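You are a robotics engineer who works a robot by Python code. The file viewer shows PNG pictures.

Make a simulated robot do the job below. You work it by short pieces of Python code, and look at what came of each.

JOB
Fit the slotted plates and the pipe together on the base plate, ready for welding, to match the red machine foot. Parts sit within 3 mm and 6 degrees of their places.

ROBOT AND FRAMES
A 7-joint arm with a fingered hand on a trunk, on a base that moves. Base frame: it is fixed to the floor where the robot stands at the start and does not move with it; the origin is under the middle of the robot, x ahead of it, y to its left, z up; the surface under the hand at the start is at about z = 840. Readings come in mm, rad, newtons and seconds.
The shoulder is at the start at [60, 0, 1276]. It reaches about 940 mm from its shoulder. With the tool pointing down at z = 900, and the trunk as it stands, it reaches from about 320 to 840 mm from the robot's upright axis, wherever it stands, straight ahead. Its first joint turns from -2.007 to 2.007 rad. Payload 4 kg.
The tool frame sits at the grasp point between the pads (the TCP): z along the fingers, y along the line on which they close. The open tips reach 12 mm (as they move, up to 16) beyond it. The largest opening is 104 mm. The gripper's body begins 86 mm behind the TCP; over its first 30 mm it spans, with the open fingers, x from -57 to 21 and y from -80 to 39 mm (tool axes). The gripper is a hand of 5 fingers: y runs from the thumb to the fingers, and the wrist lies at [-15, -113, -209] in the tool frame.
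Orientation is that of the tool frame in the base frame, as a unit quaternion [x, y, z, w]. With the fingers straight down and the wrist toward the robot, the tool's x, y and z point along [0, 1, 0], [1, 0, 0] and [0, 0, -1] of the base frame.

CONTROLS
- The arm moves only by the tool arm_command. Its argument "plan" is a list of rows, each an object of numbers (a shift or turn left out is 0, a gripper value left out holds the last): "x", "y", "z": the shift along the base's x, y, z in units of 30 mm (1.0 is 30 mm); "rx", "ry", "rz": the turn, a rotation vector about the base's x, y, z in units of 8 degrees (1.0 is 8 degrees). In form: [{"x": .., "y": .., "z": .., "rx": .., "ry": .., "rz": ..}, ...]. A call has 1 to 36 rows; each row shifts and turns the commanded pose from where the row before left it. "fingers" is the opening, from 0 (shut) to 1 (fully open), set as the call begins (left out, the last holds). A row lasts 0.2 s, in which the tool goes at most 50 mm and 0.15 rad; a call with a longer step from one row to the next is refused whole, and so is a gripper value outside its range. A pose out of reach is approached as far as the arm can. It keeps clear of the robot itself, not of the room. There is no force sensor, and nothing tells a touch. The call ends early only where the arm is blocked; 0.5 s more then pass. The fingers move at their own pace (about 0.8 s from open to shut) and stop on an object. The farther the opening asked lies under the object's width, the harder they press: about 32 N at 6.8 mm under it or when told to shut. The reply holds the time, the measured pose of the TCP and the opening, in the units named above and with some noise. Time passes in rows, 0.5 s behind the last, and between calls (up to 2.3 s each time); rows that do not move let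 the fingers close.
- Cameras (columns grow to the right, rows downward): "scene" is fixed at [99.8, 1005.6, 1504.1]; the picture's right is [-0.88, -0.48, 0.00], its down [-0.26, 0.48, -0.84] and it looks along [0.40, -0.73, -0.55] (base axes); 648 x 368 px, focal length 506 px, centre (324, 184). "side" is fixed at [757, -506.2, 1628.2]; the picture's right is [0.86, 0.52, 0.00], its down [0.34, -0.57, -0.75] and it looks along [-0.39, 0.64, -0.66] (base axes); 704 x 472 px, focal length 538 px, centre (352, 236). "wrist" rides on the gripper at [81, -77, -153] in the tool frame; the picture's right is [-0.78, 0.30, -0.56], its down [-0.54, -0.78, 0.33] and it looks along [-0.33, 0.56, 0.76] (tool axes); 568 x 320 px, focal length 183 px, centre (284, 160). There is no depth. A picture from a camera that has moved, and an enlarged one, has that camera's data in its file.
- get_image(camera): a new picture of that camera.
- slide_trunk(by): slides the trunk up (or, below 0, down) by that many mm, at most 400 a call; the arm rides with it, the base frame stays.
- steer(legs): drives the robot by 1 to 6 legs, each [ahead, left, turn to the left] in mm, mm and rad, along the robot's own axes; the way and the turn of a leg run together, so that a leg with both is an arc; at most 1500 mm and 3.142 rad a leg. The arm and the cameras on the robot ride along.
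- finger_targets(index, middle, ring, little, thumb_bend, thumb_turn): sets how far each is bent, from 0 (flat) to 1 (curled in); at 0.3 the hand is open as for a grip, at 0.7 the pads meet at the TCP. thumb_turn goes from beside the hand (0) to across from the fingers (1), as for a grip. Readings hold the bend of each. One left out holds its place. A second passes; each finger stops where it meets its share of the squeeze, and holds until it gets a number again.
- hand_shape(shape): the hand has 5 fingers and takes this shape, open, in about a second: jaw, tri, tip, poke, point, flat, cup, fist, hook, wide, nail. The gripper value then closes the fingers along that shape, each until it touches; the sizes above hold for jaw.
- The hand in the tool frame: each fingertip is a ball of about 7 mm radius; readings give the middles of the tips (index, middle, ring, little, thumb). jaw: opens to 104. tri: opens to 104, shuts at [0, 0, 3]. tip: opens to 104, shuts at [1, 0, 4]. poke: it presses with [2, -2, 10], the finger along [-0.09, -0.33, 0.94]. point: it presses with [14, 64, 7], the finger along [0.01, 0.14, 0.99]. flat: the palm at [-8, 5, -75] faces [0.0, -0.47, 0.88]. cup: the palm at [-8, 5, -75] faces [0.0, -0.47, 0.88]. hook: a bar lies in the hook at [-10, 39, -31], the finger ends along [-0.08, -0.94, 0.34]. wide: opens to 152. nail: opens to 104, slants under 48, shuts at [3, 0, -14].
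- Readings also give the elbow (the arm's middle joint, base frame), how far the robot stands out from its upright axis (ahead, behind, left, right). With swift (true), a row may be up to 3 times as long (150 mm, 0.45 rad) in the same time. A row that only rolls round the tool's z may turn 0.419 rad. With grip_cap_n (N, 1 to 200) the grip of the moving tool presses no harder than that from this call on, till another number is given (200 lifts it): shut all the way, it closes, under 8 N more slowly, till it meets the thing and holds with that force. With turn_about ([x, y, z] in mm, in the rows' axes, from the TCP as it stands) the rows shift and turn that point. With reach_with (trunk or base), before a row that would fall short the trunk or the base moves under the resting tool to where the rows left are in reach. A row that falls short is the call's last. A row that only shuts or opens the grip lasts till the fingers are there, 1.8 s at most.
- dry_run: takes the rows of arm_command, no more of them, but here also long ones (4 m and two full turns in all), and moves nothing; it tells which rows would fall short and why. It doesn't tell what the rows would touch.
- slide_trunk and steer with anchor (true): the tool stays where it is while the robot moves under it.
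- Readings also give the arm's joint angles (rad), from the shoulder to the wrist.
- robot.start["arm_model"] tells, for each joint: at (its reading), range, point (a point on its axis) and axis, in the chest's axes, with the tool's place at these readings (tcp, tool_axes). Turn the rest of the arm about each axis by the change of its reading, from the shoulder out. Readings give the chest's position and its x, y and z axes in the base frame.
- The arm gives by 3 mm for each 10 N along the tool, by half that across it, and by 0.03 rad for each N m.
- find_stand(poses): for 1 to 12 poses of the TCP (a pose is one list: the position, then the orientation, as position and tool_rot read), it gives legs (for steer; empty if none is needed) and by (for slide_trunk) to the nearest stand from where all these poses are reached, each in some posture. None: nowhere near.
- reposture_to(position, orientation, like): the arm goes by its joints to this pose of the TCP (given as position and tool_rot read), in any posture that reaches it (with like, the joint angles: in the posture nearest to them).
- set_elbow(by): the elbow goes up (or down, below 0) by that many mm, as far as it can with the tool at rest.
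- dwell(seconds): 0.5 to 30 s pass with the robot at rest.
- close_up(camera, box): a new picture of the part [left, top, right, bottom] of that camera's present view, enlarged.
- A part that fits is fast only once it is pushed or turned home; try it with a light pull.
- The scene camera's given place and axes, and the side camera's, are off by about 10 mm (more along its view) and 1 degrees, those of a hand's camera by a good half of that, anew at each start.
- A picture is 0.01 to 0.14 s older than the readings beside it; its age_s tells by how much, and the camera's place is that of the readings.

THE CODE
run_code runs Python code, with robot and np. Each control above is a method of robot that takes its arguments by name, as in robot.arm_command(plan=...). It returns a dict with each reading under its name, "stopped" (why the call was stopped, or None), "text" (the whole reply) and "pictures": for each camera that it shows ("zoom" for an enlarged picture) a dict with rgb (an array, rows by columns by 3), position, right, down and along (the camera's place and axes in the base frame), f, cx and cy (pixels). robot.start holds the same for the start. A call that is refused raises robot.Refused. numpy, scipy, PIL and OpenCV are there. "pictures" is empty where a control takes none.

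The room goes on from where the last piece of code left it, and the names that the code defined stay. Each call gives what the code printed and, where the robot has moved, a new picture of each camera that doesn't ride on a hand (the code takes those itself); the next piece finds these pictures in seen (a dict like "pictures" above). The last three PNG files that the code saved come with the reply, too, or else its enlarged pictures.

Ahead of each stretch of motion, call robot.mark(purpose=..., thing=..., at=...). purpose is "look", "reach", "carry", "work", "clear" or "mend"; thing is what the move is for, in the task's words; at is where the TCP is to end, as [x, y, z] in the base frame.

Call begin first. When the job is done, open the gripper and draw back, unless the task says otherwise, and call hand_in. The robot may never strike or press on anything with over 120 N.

Request:
begin()

```text
The code runs in /workdir/runs/start0.
t: 0.0
position: [459.4, -116.1, 1076.2]
tool_rot: [0.707, 0.707, -0.001, -0.001]
grip_width: 103.5
shape: jaw
bend: [0.3, 0.3, 0.3, 0.3, 0.3, 0.97]
fingertips: [[5.9, 57.8, 3.5], [-10.6, 58.2, 3.4], [-28.2, 59.1, 0.3], [-42.6, 57.4, -19.2], [-1.0, -58.8, 1.5]]
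joint angles: [0.182, 0.445, -0.284, 2.211, -1.264, -0.377, 0.955]
elbow: [209.0, -26.5, 1591.4]
trunk travel left (down, up): [-856.0, 134.0]
robot x, y, heading: [1.8, 1.5, -0.002]
stands out: [535.0, 276.0, 276.0, 276.0]
chest position: [1.6, 1.8, 1275.0]
chest axes: [[1.0, 0.0, -0.0011], [0.0, 1.0, -0.0003], [0.0011, 0.0003, 1.0]]
at 0 s; pictures: scene, side
```

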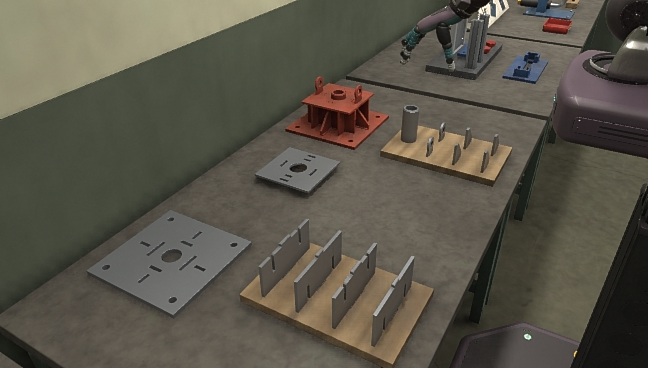

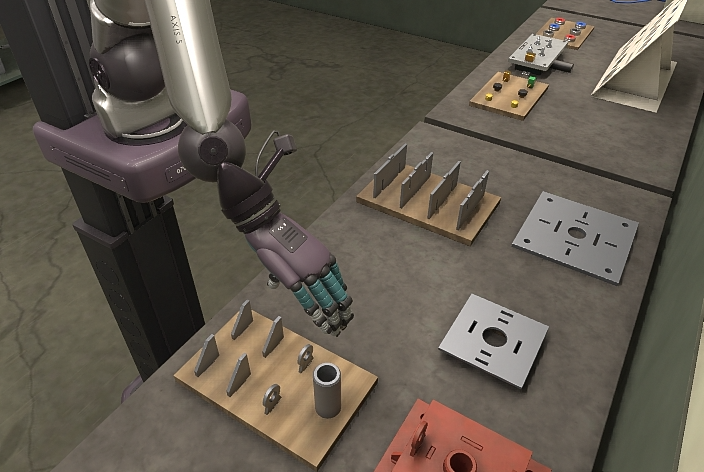

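```python
print(robot.start.keys())
print(robot.start['text'])
print(robot.start['arm_model'])
from PIL import Image
def zoom(cam, box, name=None):
    r = robot.close_up(camera=cam, box=box)
    p = r['pictures']['zoom']
    if name: Image.fromarray(p['rgb']).save(name)
    return p
p1=zoom('scene',[275,65,400,160],'a.png')
print({k:v for k,v in p1.items() if k!='rgb'}, p1['rgb'].shape)
p2=zoom('scene',[230,205,440,368],'b.png')
p3=zoom('scene',[370,95,520,195],'c.png')
```

```text
dict_keys(['stopped', 'text', 't', 'position', 'tool_rot', 'grip_width', 'shape', 'bend', 'fingertips', 'joint angles', 'elbow', 'trunk travel left (down, up)', 'robot x, y, heading', 'stands out', 'chest position', 'chest axes', 'pictures', 'arm_model'])
t: 0.0
position: [459.4, -116.1, 1076.2]
tool_rot: [0.707, 0.707, -0.001, -0.001]
grip_width: 103.5
shape: jaw
bend: [0.3, 0.3, 0.3, 0.3, 0.3, 0.97]
fingertips: [[5.9, 57.8, 3.5], [-10.6, 58.2, 3.4], [-28.2, 59.1, 0.3], [-42.6, 57.4, -19.2], [-1.0, -58.8, 1.5]]
joint angles: [0.182, 0.445, -0.284, 2.211, -1.264, -0.377, 0.955]
elbow: [209.0, -26.5, 1591.4]
trunk travel left (down, up): [-856.0, 134.0]
robot x, y, heading: [1.8, 1.5, -0.002]
stands out: [535.0, 276.0, 276.0, 276.0]
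chest position: [1.6, 1.8, 1275.0]
chest axes: [[1.0, 0.0, -0.0011], [0.0, 1.0, -0.0003], [0.0011, 0.0003, 1.0]]
{'at': [0.18221, 0.44471, -0.28431, 2.21133, -1.26362, -0.37717, 0.9547], 'range': [[-1.95477, 1.95477], [-0.31416, 2.70526], [-2.56563, 2.56563], [0.03491, 2.6529], [-2.86234, 2.86234], [-2.00713, 2.00713], [-3.00197, 3.00197]], 'point': [[58.7, -0.3, -99.8], [58.6, -0.3, 0.2], [102.9, -8.6, 95.0], [206.3, -27.7, 316.3], [250.0, -61.4, 218.8], [343.0, -132.8, 11.7], [385.2, -132.8, -44.1]], 'axis': [[0.0011, 0.0003, -1.0], [0.1813, 0.9834, 0.0005], [0.422, -0.0782, 0.9032], [0.4232, 0.898, -0.12], [0.3906, -0.3004, -0.8702], [-0.6512, 0.5779, -0.4918], [0.6028, 0.0002, -0.7979]], 'slides': [False, False, False, False, False, False, False], 'tcp': [456.7, -117.8, -197.3], 'tool_axes': [[-0.0001, 1.0, 0.0002], [1.0, 0.0001, 0.0012], [0.0012, 0.0002, -1.0]]}
{'position': array([  99.8, 1005.6, 1504.1]), 'right': array([-0.877 , -0.4804,  0.    ]), 'down': array([-0.2636,  0.4811, -0.8361]), 'along': array([ 0.4017, -0.7333, -0.5486]), 'f': 1958.3, 'cx': 271.7, 'cy': 461.0, 'age_s': 0.095} (368, 648, 3)
at 0 s; pictures: a.png, b.png, c.png
```

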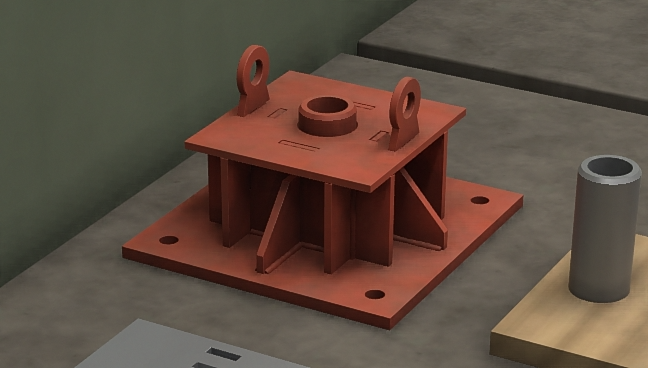

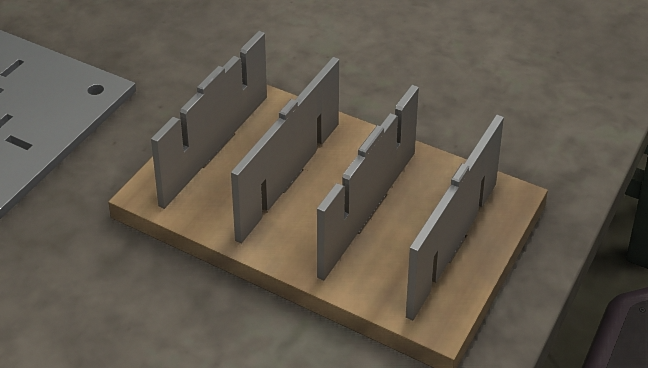

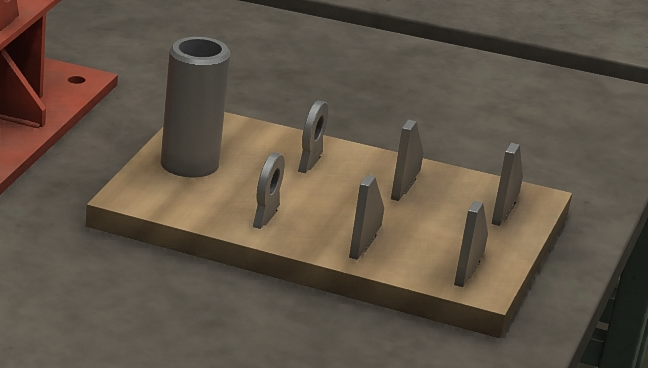

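```python
p1=zoom('scene',[80,200,260,320],'a.png')
p2=zoom('side',[505,180,650,290],'b.png')
p3=zoom('side',[425,285,565,395],'c.png')
```

```text
at 0 s; pictures: a.png, b.png, c.png
```

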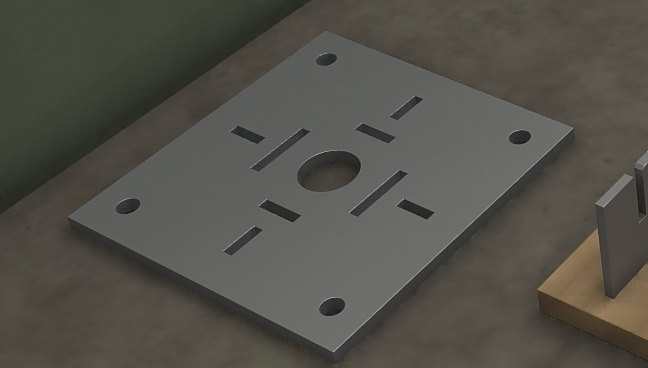

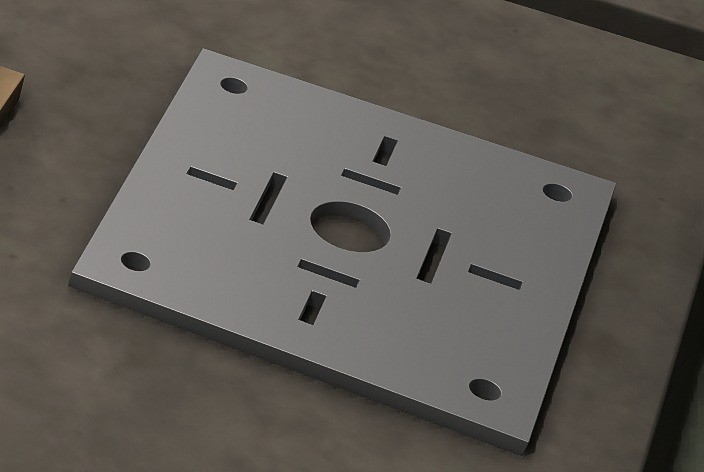

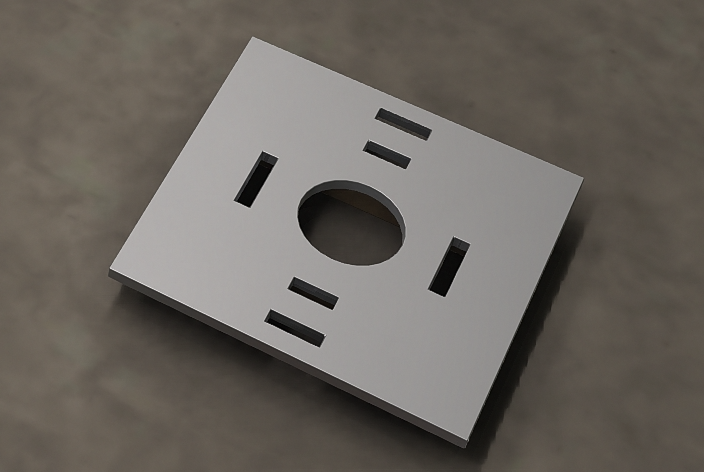

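```python
p1=zoom('side',[350,135,510,250],'a.png')
p2=zoom('side',[165,290,385,470],'b.png')
p3=zoom('side',[370,385,560,472],'c.png')
```

```text
at 0 s; pictures: a.png, b.png, c.png
```

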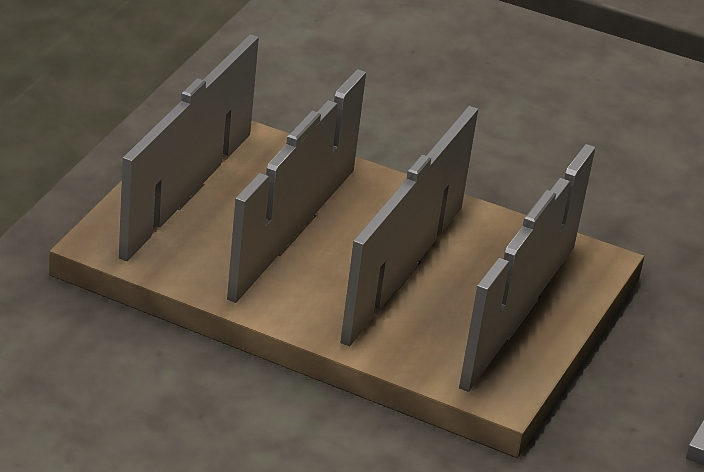

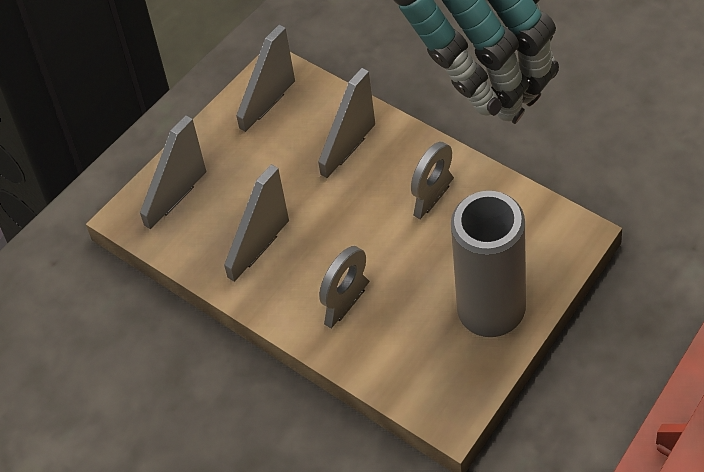

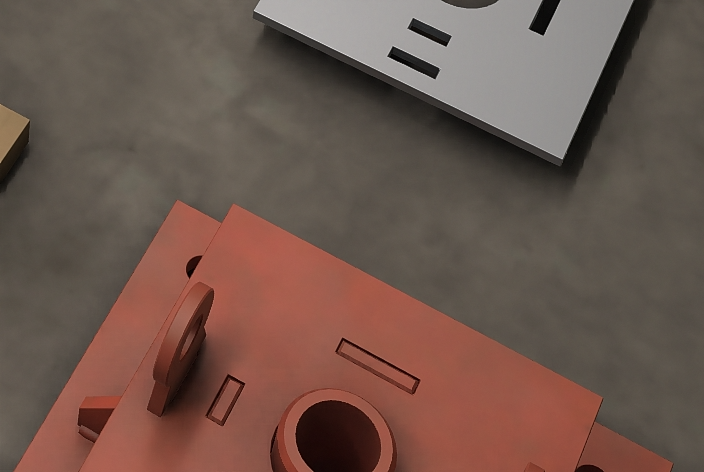

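```python
import cv2, pickle
from scipy.spatial.transform import Rotation as Rot
from scipy.optimize import least_squares
np.set_printoptions(precision=2, suppress=True, linewidth=160)
r=robot.get_image(camera='wrist')
print(r.keys()); print(r['text'])
w=r['pictures']['wrist']
print({k:v for k,v in w.items() if k!='rgb'})
Image.fromarray(w['rgb']).resize((1136,640),Image.LANCZOS).save('a.png')
for c in ['scene','side']:
    print({k:v for k,v in robot.start['pictures'][c].items() if k!='rgb'})
p=zoom('scene',[380,0,480,80],'b.png'); print({k:v for k,v in p.items() if k!='rgb'}, p['rgb'].shape)
p=zoom('side',[250,230,380,350],'c.png'); print({k:v for k,v in p.items() if k!='rgb'}, p['rgb'].shape)
```

```text
dict_keys(['stopped', 'text', 'taken', 'pictures'])
taken
{'position': array([ 381.8,  -36.1, 1229.6]), 'right': array([ 0.3 , -0.78,  0.56]), 'down': array([-0.78, -0.54, -0.33]), 'along': array([ 0.55, -0.33, -0.76]), 'f': 182.9, 'cx': 284.0, 'cy': 160.0, 'age_s': 0.103}
{'position': array([  99.8, 1005.6, 1504.1]), 'right': array([-0.88, -0.48,  0.  ]), 'down': array([-0.26,  0.48, -0.84]), 'along': array([ 0.4 , -0.73, -0.55]), 'f': 505.5, 'cx': 324.0, 'cy': 184.0, 'age_s': 0.095}
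{'position': array([ 757. , -506.2, 1628.2]), 'right': array([0.86, 0.52, 0.  ]), 'down': array([ 0.34, -0.57, -0.75]), 'along': array([-0.39,  0.64, -0.66]), 'f': 538.4, 'cx': 352.0, 'cy': 236.0, 'age_s': 0.091}
{'position': array([  99.8, 1005.6, 1504.1]), 'right': array([-0.88, -0.48,  0.  ]), 'down': array([-0.26,  0.48, -0.84]), 'along': array([ 0.4 , -0.73, -0.55]), 'f': 2325.5, 'cx': -163.6, 'cy': 846.4, 'age_s': 0.095} (368, 648, 3)
{'position': array([ 757. , -506.2, 1628.2]), 'right': array([0.86, 0.52, 0.  ]), 'down': array([ 0.34, -0.57, -0.75]), 'along': array([-0.39,  0.64, -0.66]), 'f': 2117.7, 'cx': 497.5, 'cy': 23.6, 'age_s': 0.091} (472, 704, 3)
at 0 s; pictures: a.png, b.png, c.png
```

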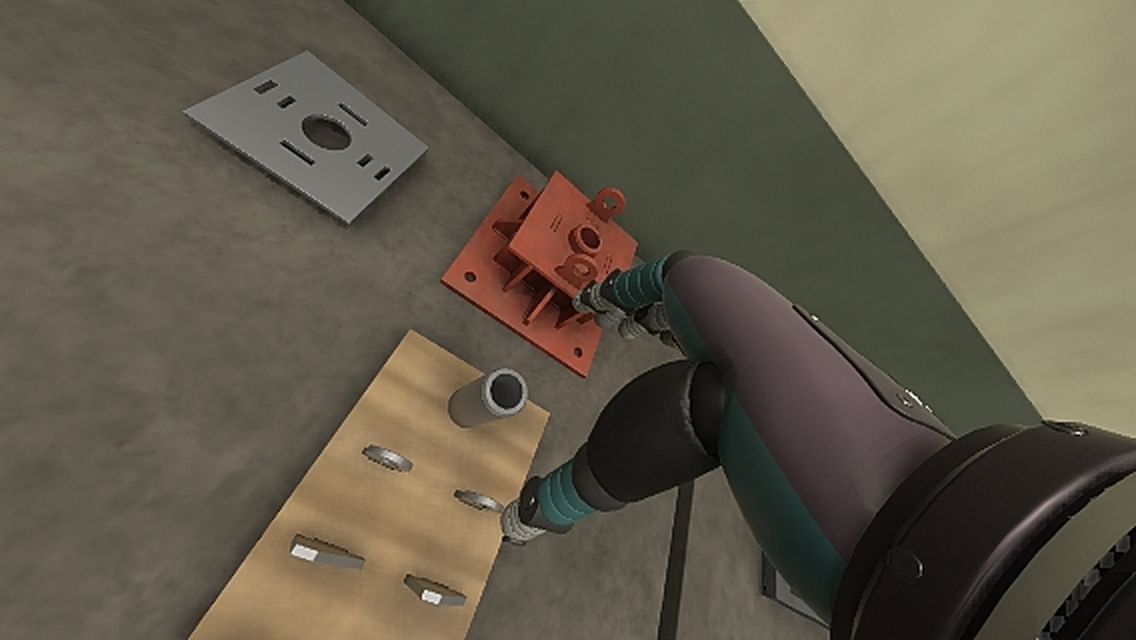

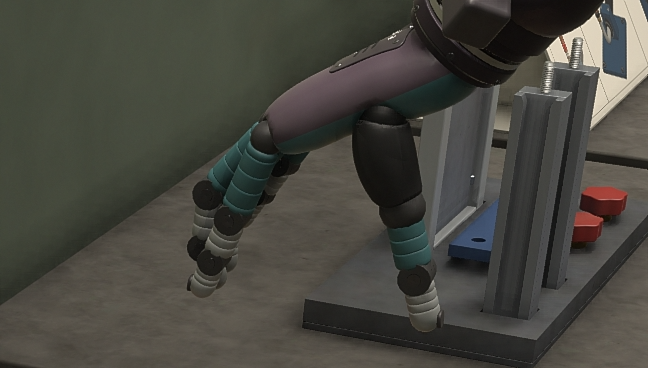

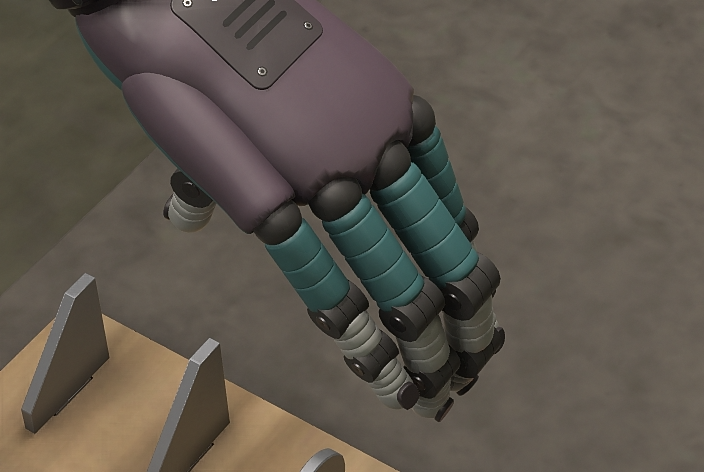

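```python
import time, os
SZ={'scene':(648,368),'side':(704,472),'wrist':(568,320)}
F0={'scene':505.5,'side':538.4,'wrist':182.9}
def mosaic(cam, box, k=6, n=1):
    # returns picture dict of region box (full-res px) at k x
    W,H=SZ[cam]; tw,th=W/k,H/k
    x0,y0,x1,y1=box
    out=np.zeros((int(round((y1-y0)*k)),int(round((x1-x0)*k)),3),np.float32); wt=np.zeros(out.shape[:2],np.float32)
    nx=max(1,int(np.ceil((x1-x0-4)/(tw-4)))); ny=max(1,int(np.ceil((y1-y0-4)/(th-4))))
    xs=np.linspace(x0,x1-tw,nx) if nx>1 else [(x0+x1-tw)/2]
    ys=np.linspace(y0,y1-th,ny) if ny>1 else [(y0+y1-th)/2]
    f=F0[cam]*k; cx=(W/2-x0)*k; cy=(H/2-y0)*k
    for yy in ys:
        for xx in xs:
          for _ in range(n):
            xx=min(max(xx,0),W-tw); yy=min(max(yy,0),H-th)
            p=robot.close_up(camera=cam,box=[float(xx),float(yy),float(xx+tw),float(yy+th)])['pictures']['zoom']
            s=f/p['f']
            M=np.array([[s,0,cx-0.5-s*(p['cx']-0.5)],[0,s,cy-0.5-s*(p['cy']-0.5)]])
            im=cv2.warpAffine(p['rgb'].astype(np.float32),M,out.shape[1::-1],flags=cv2.INTER_CUBIC,borderMode=cv2.BORDER_REPLICATE)
            m=np.zeros(p['rgb'].shape[:2],np.float32); m[2:-2,2:-2]=1; m+=1e-3
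            m=cv2.warpAffine(m,M,out.shape[1::-1])
            out+=im*m[...,None]; wt+=m
    out/=np.maximum(wt,1e-6)[...,None]
    q={k_:v for k_,v in p.items()}; q.update(rgb=np.clip(out,0,255).astype(np.uint8),f=f,cx=cx,cy=cy,cam=cam)
    return q
t=time.time()
r=robot.close_up(camera='scene',box=[100.3,200.4,208.3,261.73]); p=r['pictures']['zoom']; print(p['f'],p['cx'],p['cy'],r['text'],time.time()-t)
S0=mosaic('scene',[60,0,540,368]); print(time.time()-t)
D0=mosaic('side',[160,120,660,472]); print(time.time()-t)
print(S0['rgb'].shape,D0['rgb'].shape)
def crop(P,box,name=None,s=1):
    x0,y0,x1,y1=[int(v) for v in box]
    im=P['rgb'][y0:y1,x0:x1]
    if s!=1: im=cv2.resize(im,None,fx=s,fy=s,interpolation=cv2.INTER_CUBIC)
    if name: Image.fromarray(im).save(name)
    return im
crop(S0,[100,1200,1200,1950],'a.png'); crop(D0,[2050,380,2950,1050],'b.png')
```

```text
3033.2 1342.2 -98.3 6.00 times; it has an f, cx and cy of its own 0.7216248512268066
52.967883586883545
91.5872962474823
(2208, 2880, 3) (2112, 3000, 3)
at 0 s; pictures: a.png, b.png
```

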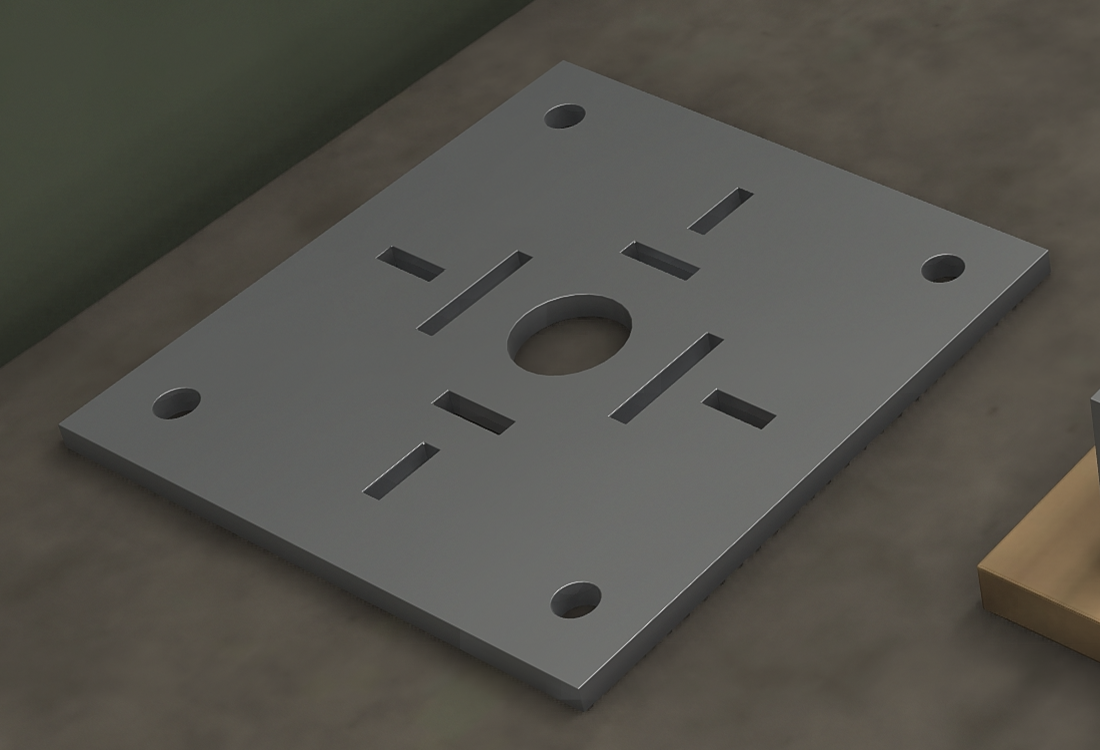

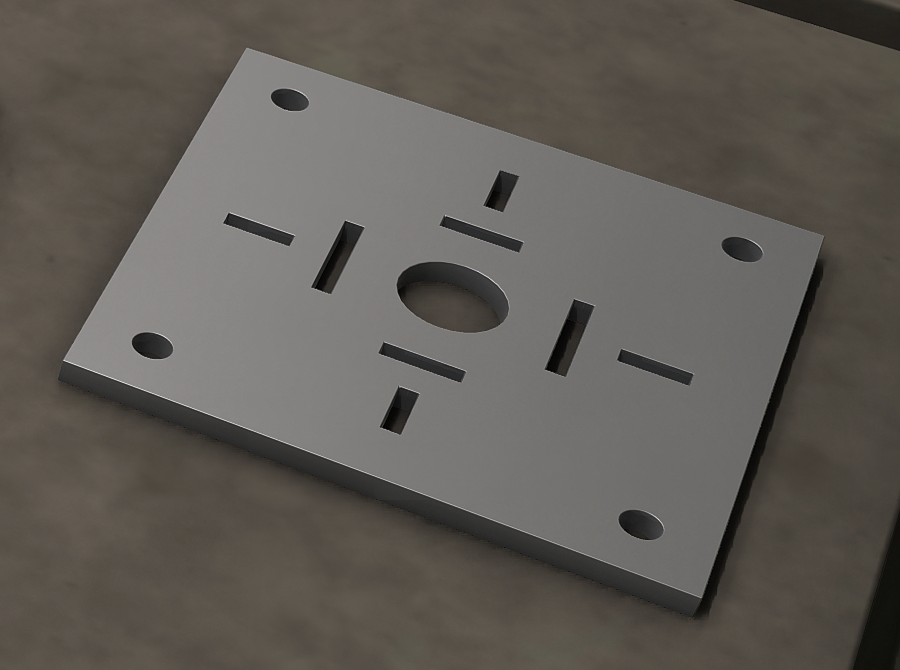

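```python
pickle.dump((S0,D0),open('m0.pkl','wb'))
crop(S0,[1050,1280,2280,2208],'a.png'); crop(D0,[1150,100,2100,780],'b.png')
```

```text
at 0 s; pictures: a.png, b.png
```

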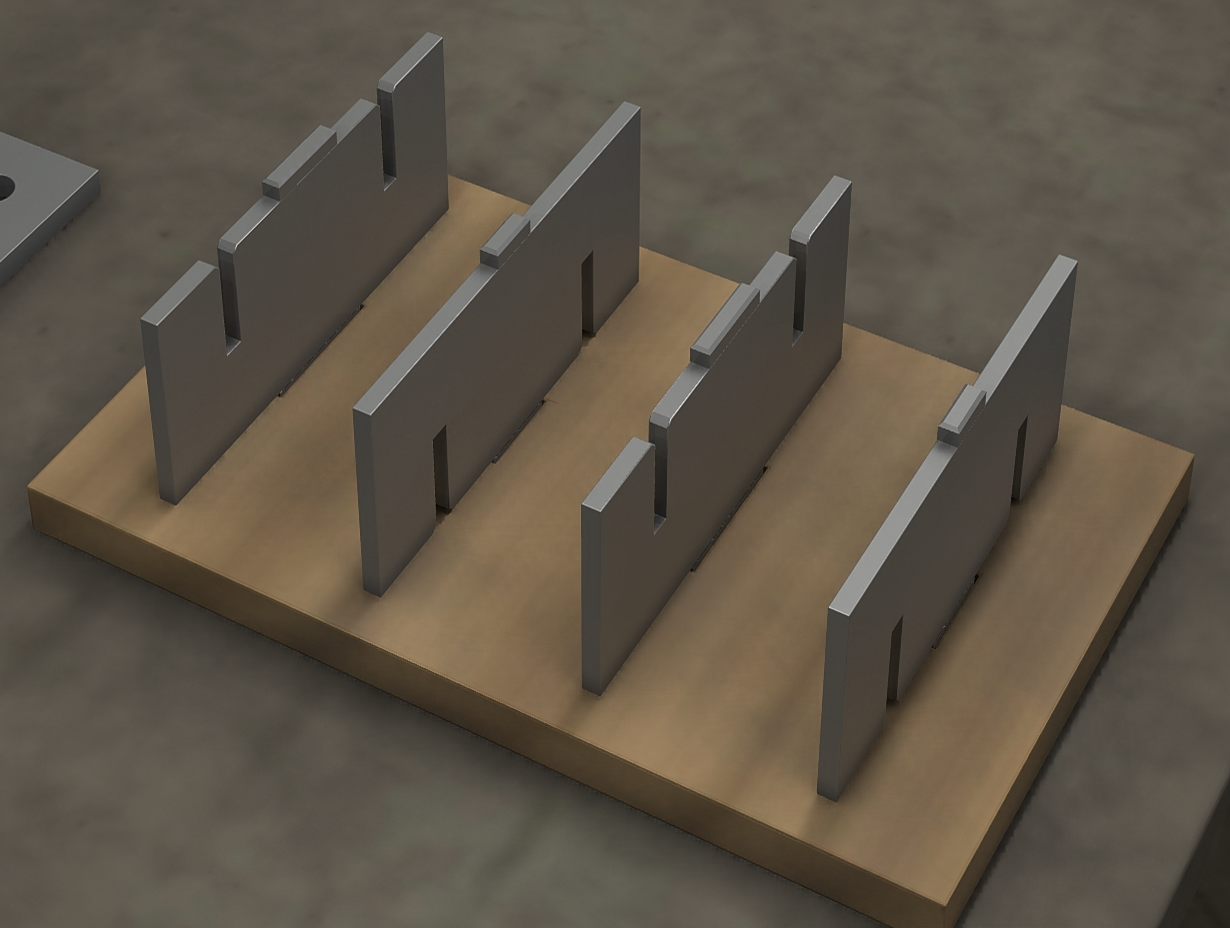

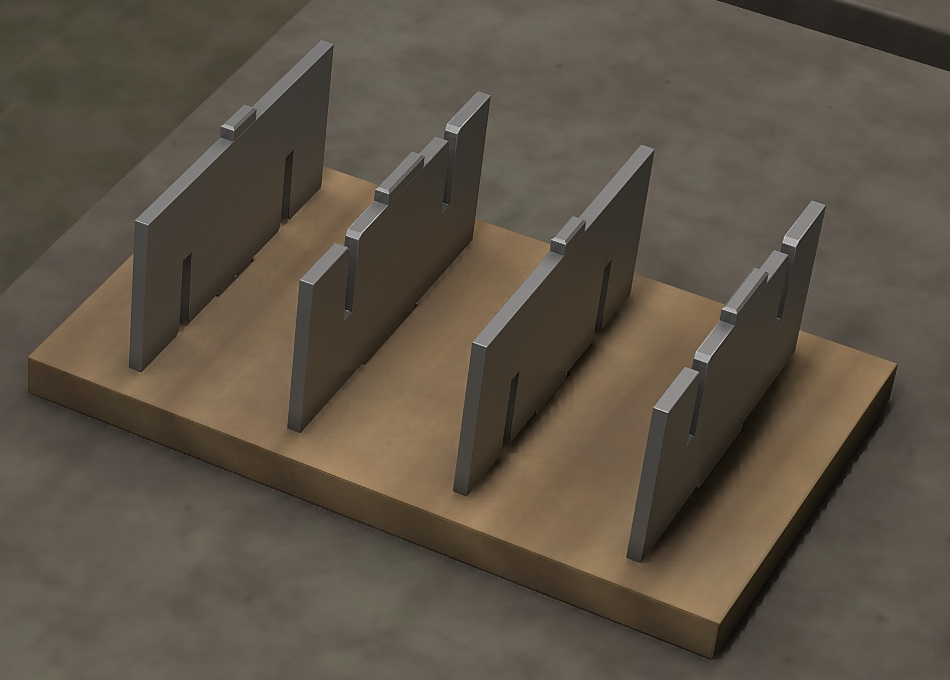

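```python
crop(S0,[1880,580,2760,1160],'a.png'); crop(D0,[60,1040,1340,2112],'b.png')
```

```text
at 0 s; pictures: a.png, b.png
```

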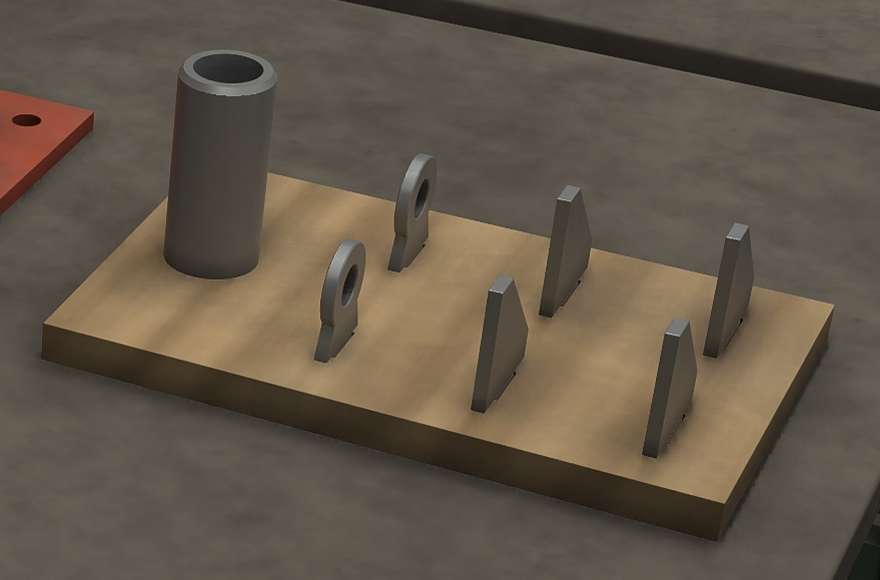

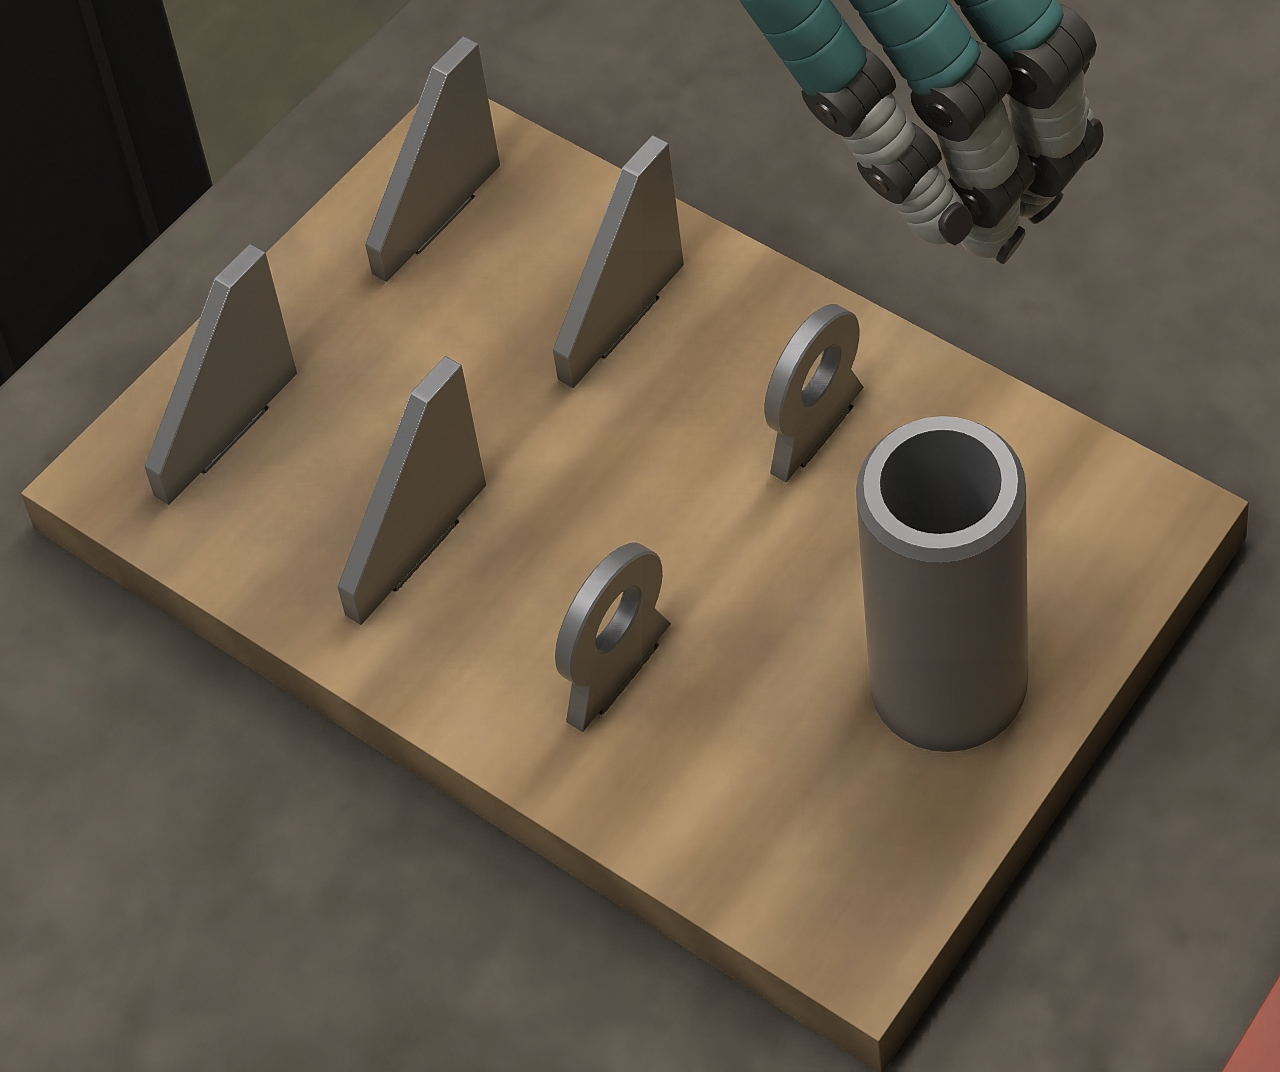

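```python
crop(S0,[1130,420,2030,1200],'a.png'); crop(D0,[1250,1000,2450,2112],'b.png')
```

```text
at 0 s; pictures: a.png, b.png
```

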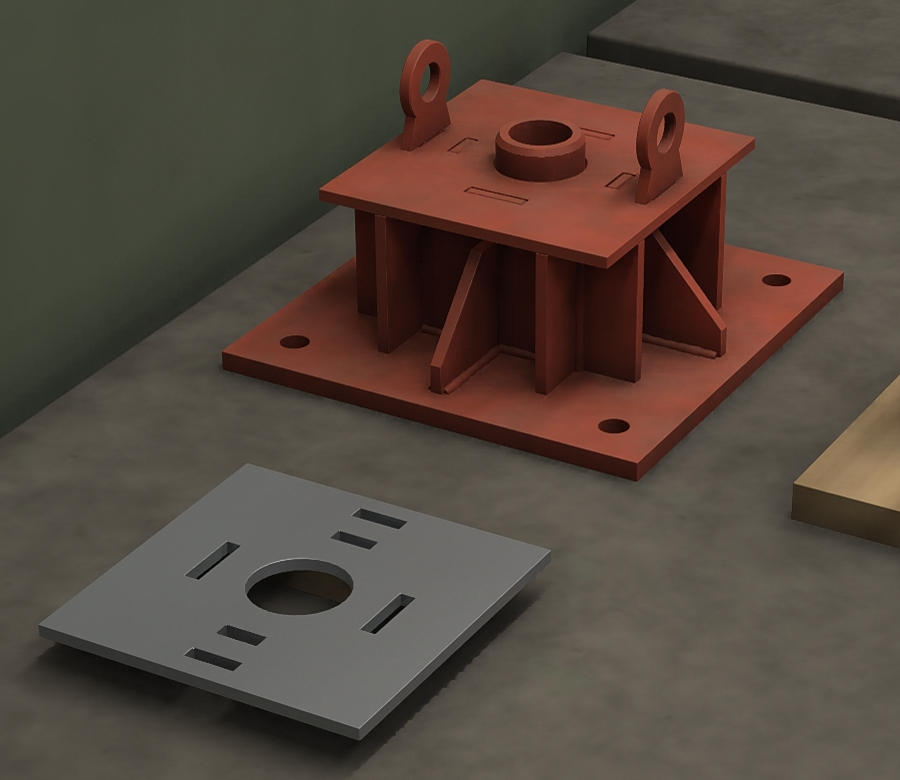

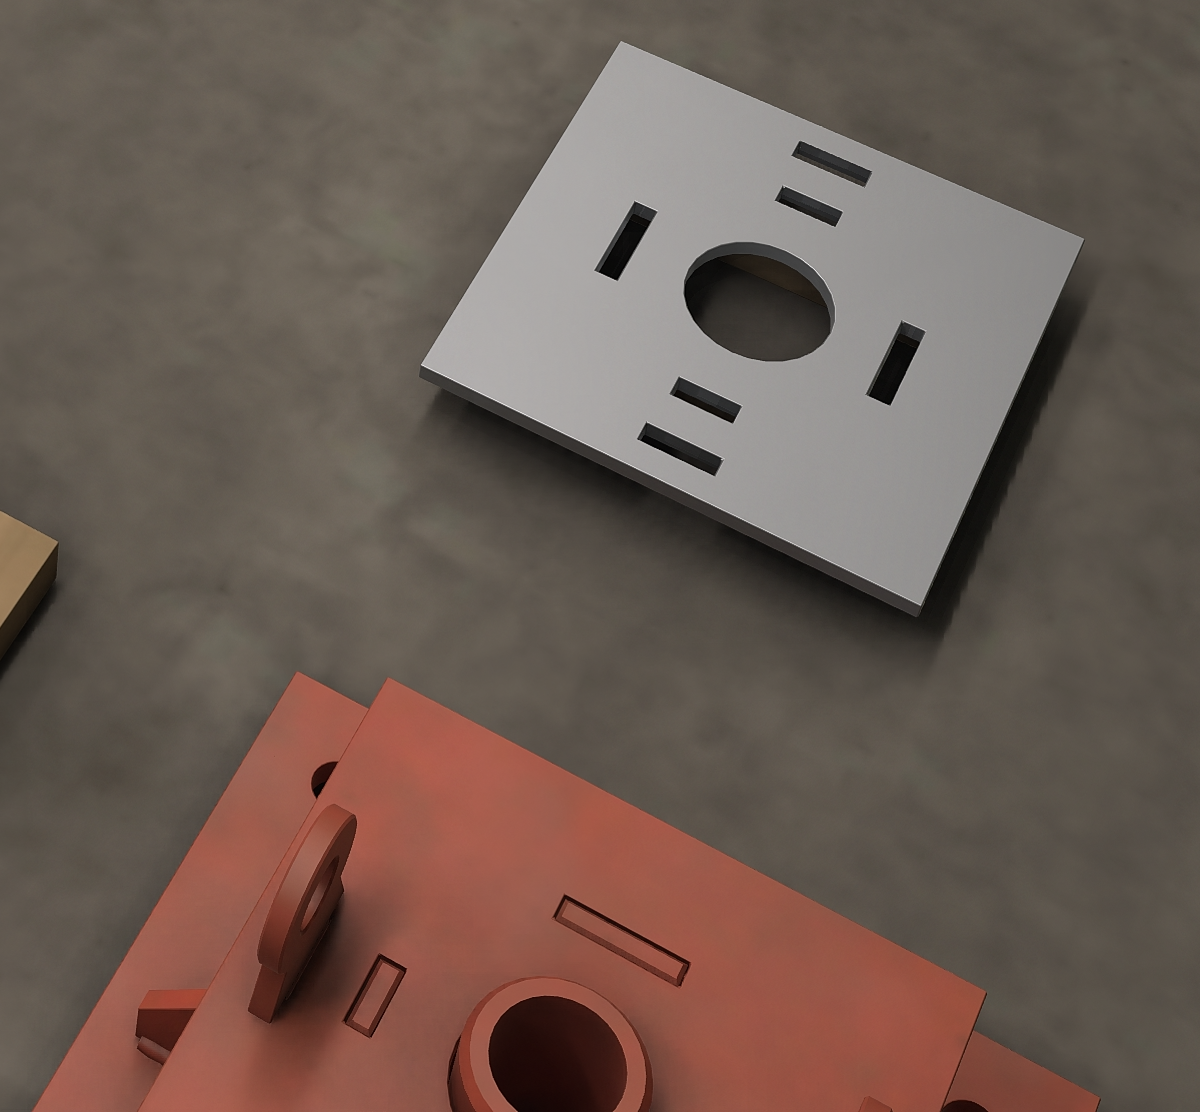

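```python
def camRT(P):
    R=np.array([P['right'],P['down'],P['along']],float)
    U,_,Vt=np.linalg.svd(R); R=U@Vt
    return R,np.array(P['position'],float)
CAM0={'scene':camRT(S0),'side':camRT(D0)}
def perturb(RT,d):
    R,T=RT
    return Rot.from_rotvec(d[:3]).as_matrix()@R, T+d[3:6]
def projRT(RT,P,X):
    R,T=RT; Xc=(np.asarray(X,float)-T)@R.T
    return np.stack([P['f']*Xc[...,0]/Xc[...,2]+P['cx'],P['f']*Xc[...,1]/Xc[...,2]+P['cy']],-1)
def rayRT(RT,P,uv):
    R,T=RT; d=np.array([(uv[0]-P['cx'])/P['f'],(uv[1]-P['cy'])/P['f'],1.])@R
    return T,d/np.linalg.norm(d)
def tri_rays(rays):
    A=np.zeros((3,3));b=np.zeros(3)
    for o,d in rays:
        M=np.eye(3)-np.outer(d,d);A+=M;b+=M@o
    X=np.linalg.solve(A,b)
    return X,[np.linalg.norm(np.cross(X-o,d)) for o,d in rays]
pts={}
def add(n,so,s,do,d): pts[n]=(np.add(so,s)+.5,np.add(do,d)+.5)
so,do=(100,1200),(2050,380)
add('b++',so,(60,427),do,(823,236));add('b+-',so,(565,61),do,(702,598));add('b--',so,(1048,250),do,(63,360));add('b-+',so,(579,688),do,(248,48))
so,do=(1130,420),(1250,1000)
add('t++',so,(39,626),do,(1084,239));add('t+-',so,(248,464),do,(920,604));add('t--',so,(551,550),do,(420,365));add('t-+',so,(359,730),do,(622,41))
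add('rb-+',so,(637,463),do,(297,672));add('rb++',so,(222,351),do,(1101,1098));add('rt-+',so,(607,259),do,(388,678));add('rt++',so,(319,190),do,(986,993))
so,do=(1050,1280),(1150,100)
add('R++',so,(28,486),do,(897,364));add('R--',so,(1194,454),do,(28,358))
add('p4+',so,(141,320),do,(825,205)); add('p4-',so,(443,39),do,(668,413))
add('p1+',so,(849,614),do,(322,40)); add('p1-',so,(1077,260),do,(135,221))
so,do=(1880,580),(60,1040)
add('r++',so,(44,323),do,(1248,503));add('r--',so,(834,306),do,(22,494))
add('pipe',so,(228,67),do,(941,481))
for n,(s,d) in pts.items():
    X,e=tri_rays([rayRT(CAM0['scene'],S0,s),rayRT(CAM0['side'],D0,d)]); print(n,X,np.round(e,1))
```

```text
b++ [825.32 607.55 854.76] [4.3 4.3]
b+- [822.59 388.87 855.99] [5.4 5.4]
b-- [605.43 393.75 856.72] [5.1 5.1]
b-+ [608.88 611.75 856.08] [4.3 4.3]
t++ [735.3  198.12 868.7 ] [6.3 6.3]
t+- [731.82  49.98 870.05] [7.2 7.2]
t-- [584.01  53.54 870.01] [7.2 7.2]
t-+ [587.31 202.37 868.94] [6.5 6.5]
rb-+ [594.23 -47.38 858.39] [7.9 7.9]
rb++ [811.32 -52.96 859.13] [7.7 7.7]
rt-+ [628.87 -82.91 933.65] [8.1 8.1]
rt++ [776.85 -87.08 934.21] [7.7 7.7]
R++ [533.46 526.83 864.34] [4.4 4.4]
R-- [241.82 356.34 865.78] [4.9 4.9]
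p4+ [497.04 513.47 933.77] [4.2 4.2]
p4- [491.76 364.21 933.17] [7.7 7.7]
p1+ [282.84 519.24 935.4 ] [4.1 4.1]
p1- [279.61 370.37 935.36] [4.8 4.8]
r++ [521.7  -49.66 866.26] [8.2 8.2]
r-- [ 228.8  -220.14  866.12] [8.9 8.9]
pipe [ 481.27 -137.42  957.55] [8.6 8.6]
at 0 s; pictures: none, as the robot has not moved
```

```python
names=list(pts)
X0=np.array([tri_rays([rayRT(CAM0['scene'],S0,pts[n][0]),rayRT(CAM0['side'],D0,pts[n][1])])[0] for n in names])
groups=[['b++','b+-','b--','b-+'],['t++','t+-','t--','t-+'],['rb-+','rb++'],['rt-+','rt++'],['R++','R--','r++','r--'],['p4+','p4-','p1+','p1-']]
def res(p):
    c1=perturb(CAM0['scene'],p[:6]);c2=perturb(CAM0['side'],p[6:12]);X=p[12:].reshape(-1,3)
    r=[(projRT(c1,S0,X)-np.array([pts[n][0] for n in names])).ravel(),(projRT(c2,D0,X)-np.array([pts[n][1] for n in names])).ravel()]
    r+=[p[0:3]/0.012,p[3:6]/8,p[6:9]/0.012,p[9:12]/8]
    for g in groups:
        z=X[[names.index(n) for n in g],2]; r.append((z-z.mean())/0.3)
    return np.concatenate(r)
s=least_squares(res,np.r_[np.zeros(12),X0.ravel()],loss='soft_l1')
print(s.x[:12]*np.tile([57.3]*3+[1]*3,2))
X=s.x[12:].reshape(-1,3); PX=dict(zip(names,X))
rr=res(s.x)
for i,n in enumerate(names): print(n,X[i],rr[2*i:2*i+2],rr[2*len(names)+2*i:2*len(names)+2*i+2])
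for a,b in [('b++','b+-'),('b+-','b--'),('b--','b-+'),('b-+','b++'),('t++','t+-'),('t+-','t--'),('t--','t-+'),('t-+','t++'),('rb-+','rb++'),('rt-+','rt++')]:
    print(a,b,np.linalg.norm(PX[a]-PX[b]))
CAM={'scene':perturb(CAM0['scene'],s.x[:6]),'side':perturb(CAM0['side'],s.x[6:12])}
```

```text
[ 0.15  0.91 -0.18  1.43  0.31 -1.77  0.36 -0.34  0.27 -1.43 -0.31  1.77]
b++ [836.75 618.16 851.26] [ 0.17 -0.21] [ 0.21 -0.58]
b+- [834.77 399.09 851.46] [-0.7  -0.18] [-0.61  0.3 ]
b-- [616.25 401.45 851.51] [0.54 0.38] [0.58 0.14]
b-+ [619.05 619.8  851.43] [-0.05  0.01] [-0.07  0.07]
t++ [747.38 206.99 863.25] [-0.05 -0.35] [-0.03 -0.16]
t+- [744.64  58.35 863.44] [-0.24  0.3 ] [-0.16  0.15]
t-- [595.97  60.17 863.44] [0.46 0.4 ] [0.3  0.14]
t-+ [598.69 209.48 863.26] [-0.33 -0.34] [-0.27 -0.15]
rb-+ [606.89 -41.23 851.51] [ 0.49 -0.22] [ 0.29 -0.08]
rb++ [825.64 -44.56 851.64] [-0.29  0.21] [-0.15  0.1 ]
rt-+ [640.97 -76.29 926.99] [ 0.2  -0.14] [ 0.11 -0.04]
rt++ [789.96 -78.84 927.07] [0.26 0.25] [0.12 0.02]
R++ [543.57 533.78 859.22] [0.35 0.23] [0.48 0.13]
R-- [252.42 359.25 859.08] [ 0.04 -0.14] [ 0.07 -0.21]
p4+ [506.37 519.81 929.05] [0.51 0.24] [0.78 0.09]
p4- [499.92 369.79 928.39] [-2.25 -1.63] [-11.96  -0.98]
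p1+ [292.03 522.48 929.19] [-0.25  0.21] [-0.45  0.5 ]
p1- [289.58 373.36 929.1 ] [0.14 0.18] [0.17 0.34]
r++ [534.18 -44.24 859.25] [-0.21  0.36] [-0.14  0.11]
r-- [ 242.96 -218.22  859.07] [-0.23 -0.25] [-0.14 -0.19]
pipe [ 493.28 -132.98  951.06] [ 0.17 -0.01] [0.09 0.02]
b++ b+- 219.08396851527124
b+- b-- 218.53149989783503
b-- b-+ 218.3622062484485
b-+ b++ 217.70641440847714
t++ t+- 148.66915492650486
t+- t-- 148.67858733346006
t-- t-+ 149.3412533445411
t-+ t++ 148.71410394022914
rb-+ rb++ 218.7760356432804
rt-+ rt++ 149.00709776509063
at 0 s; pictures: none, as the robot has not moved
```

```python
def rectify(P,RT,o,ex,ey,ur,vr,s=5,grid=10):
    u=np.arange(ur[0]*s,ur[1]*s)/s+.5/s; v=np.arange(vr[1]*s,vr[0]*s,-1)/s-.5/s
    U,V=np.meshgrid(u,v); X=np.array(o)+U[...,None]*np.array(ex)+V[...,None]*np.array(ey)
    uv=projRT(RT,P,X).astype(np.float32)-.5
    im=cv2.remap(P['rgb'],uv[...,0],uv[...,1],cv2.INTER_CUBIC)
    im=np.clip(255*(im/255.)**0.7,0,255).astype(np.uint8)
    if grid:
        ov=im.copy()
        for g in range(int(np.ceil(ur[0]/grid))*grid,int(ur[1])+1,grid):
            x=int(round((g-ur[0])*s)); cv2.line(ov,(x,0),(x,im.shape[0]),(255,255,0),1); cv2.putText(im,str(g),(x+2,12),0,.35,(255,255,0)); cv2.putText(ov,str(g),(x+2,12),0,.35,(255,255,0))
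        for g in range(int(np.ceil(vr[0]/grid))*grid,int(vr[1])+1,grid):
            y=int(round((vr[1]-g)*s)); cv2.line(ov,(0,y),(im.shape[1],y),(255,255,0),1); cv2.putText(im,str(g),(2,y-2),0,.35,(255,255,0)); cv2.putText(ov,str(g),(2,y-2),0,.35,(255,255,0))
        im=(im*.8+ov*.2).astype(np.uint8)
    return im
def save(im,n): Image.fromarray(im).save(n)
def frame4(k):
    c=np.mean([PX[k+s] for s in ['++','+-','--','-+']],0)
    ex=(PX[k+'++']+PX[k+'+-']-PX[k+'--']-PX[k+'-+'])/2; ey=(PX[k+'++']-PX[k+'+-']-PX[k+'--']+PX[k+'-+'])/2
    return c,ex,ey
c,ex,ey=frame4('b'); print(c,np.degrees(np.arctan2(ex[1],ex[0])))
save(rectify(D0,CAM['side'],c,ex/220,ey/220,(-115,115),(-115,115),5),'a.png')
c,ex,ey=frame4('t'); print(c,np.degrees(np.arctan2(ex[1],ex[0])))
save(rectify(D0,CAM['side'],c,ex/150,ey/150,(-80,80),(-80,80),6),'b.png')
o=(PX['p1+']+PX['p1-'])/2; e=PX['p1+']-PX['p1-']; e[2]=0; e/=np.linalg.norm(e); print(np.degrees(np.arctan2(e[1],e[0])))
n=np.cross(e,[0,0,1.])
k=0.993
im1=rectify(S0,CAM['scene'],o,e*k,[0,0,k],(-80,80),(-80,12),6)
o4=PX['p4+']-e*75*k-n*6
im2=rectify(S0,CAM['scene'],o4,e*k,[0,0,k],(-80,80),(-80,12),6)
save(np.vstack([im1,im2]),'c.png')
```

```text
[726.7  509.62 851.41] -0.5257506663616525
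[671.67 133.75 863.35] -0.8301087640803704
89.06155222847585
at 0 s; pictures: a.png, b.png, c.png
```

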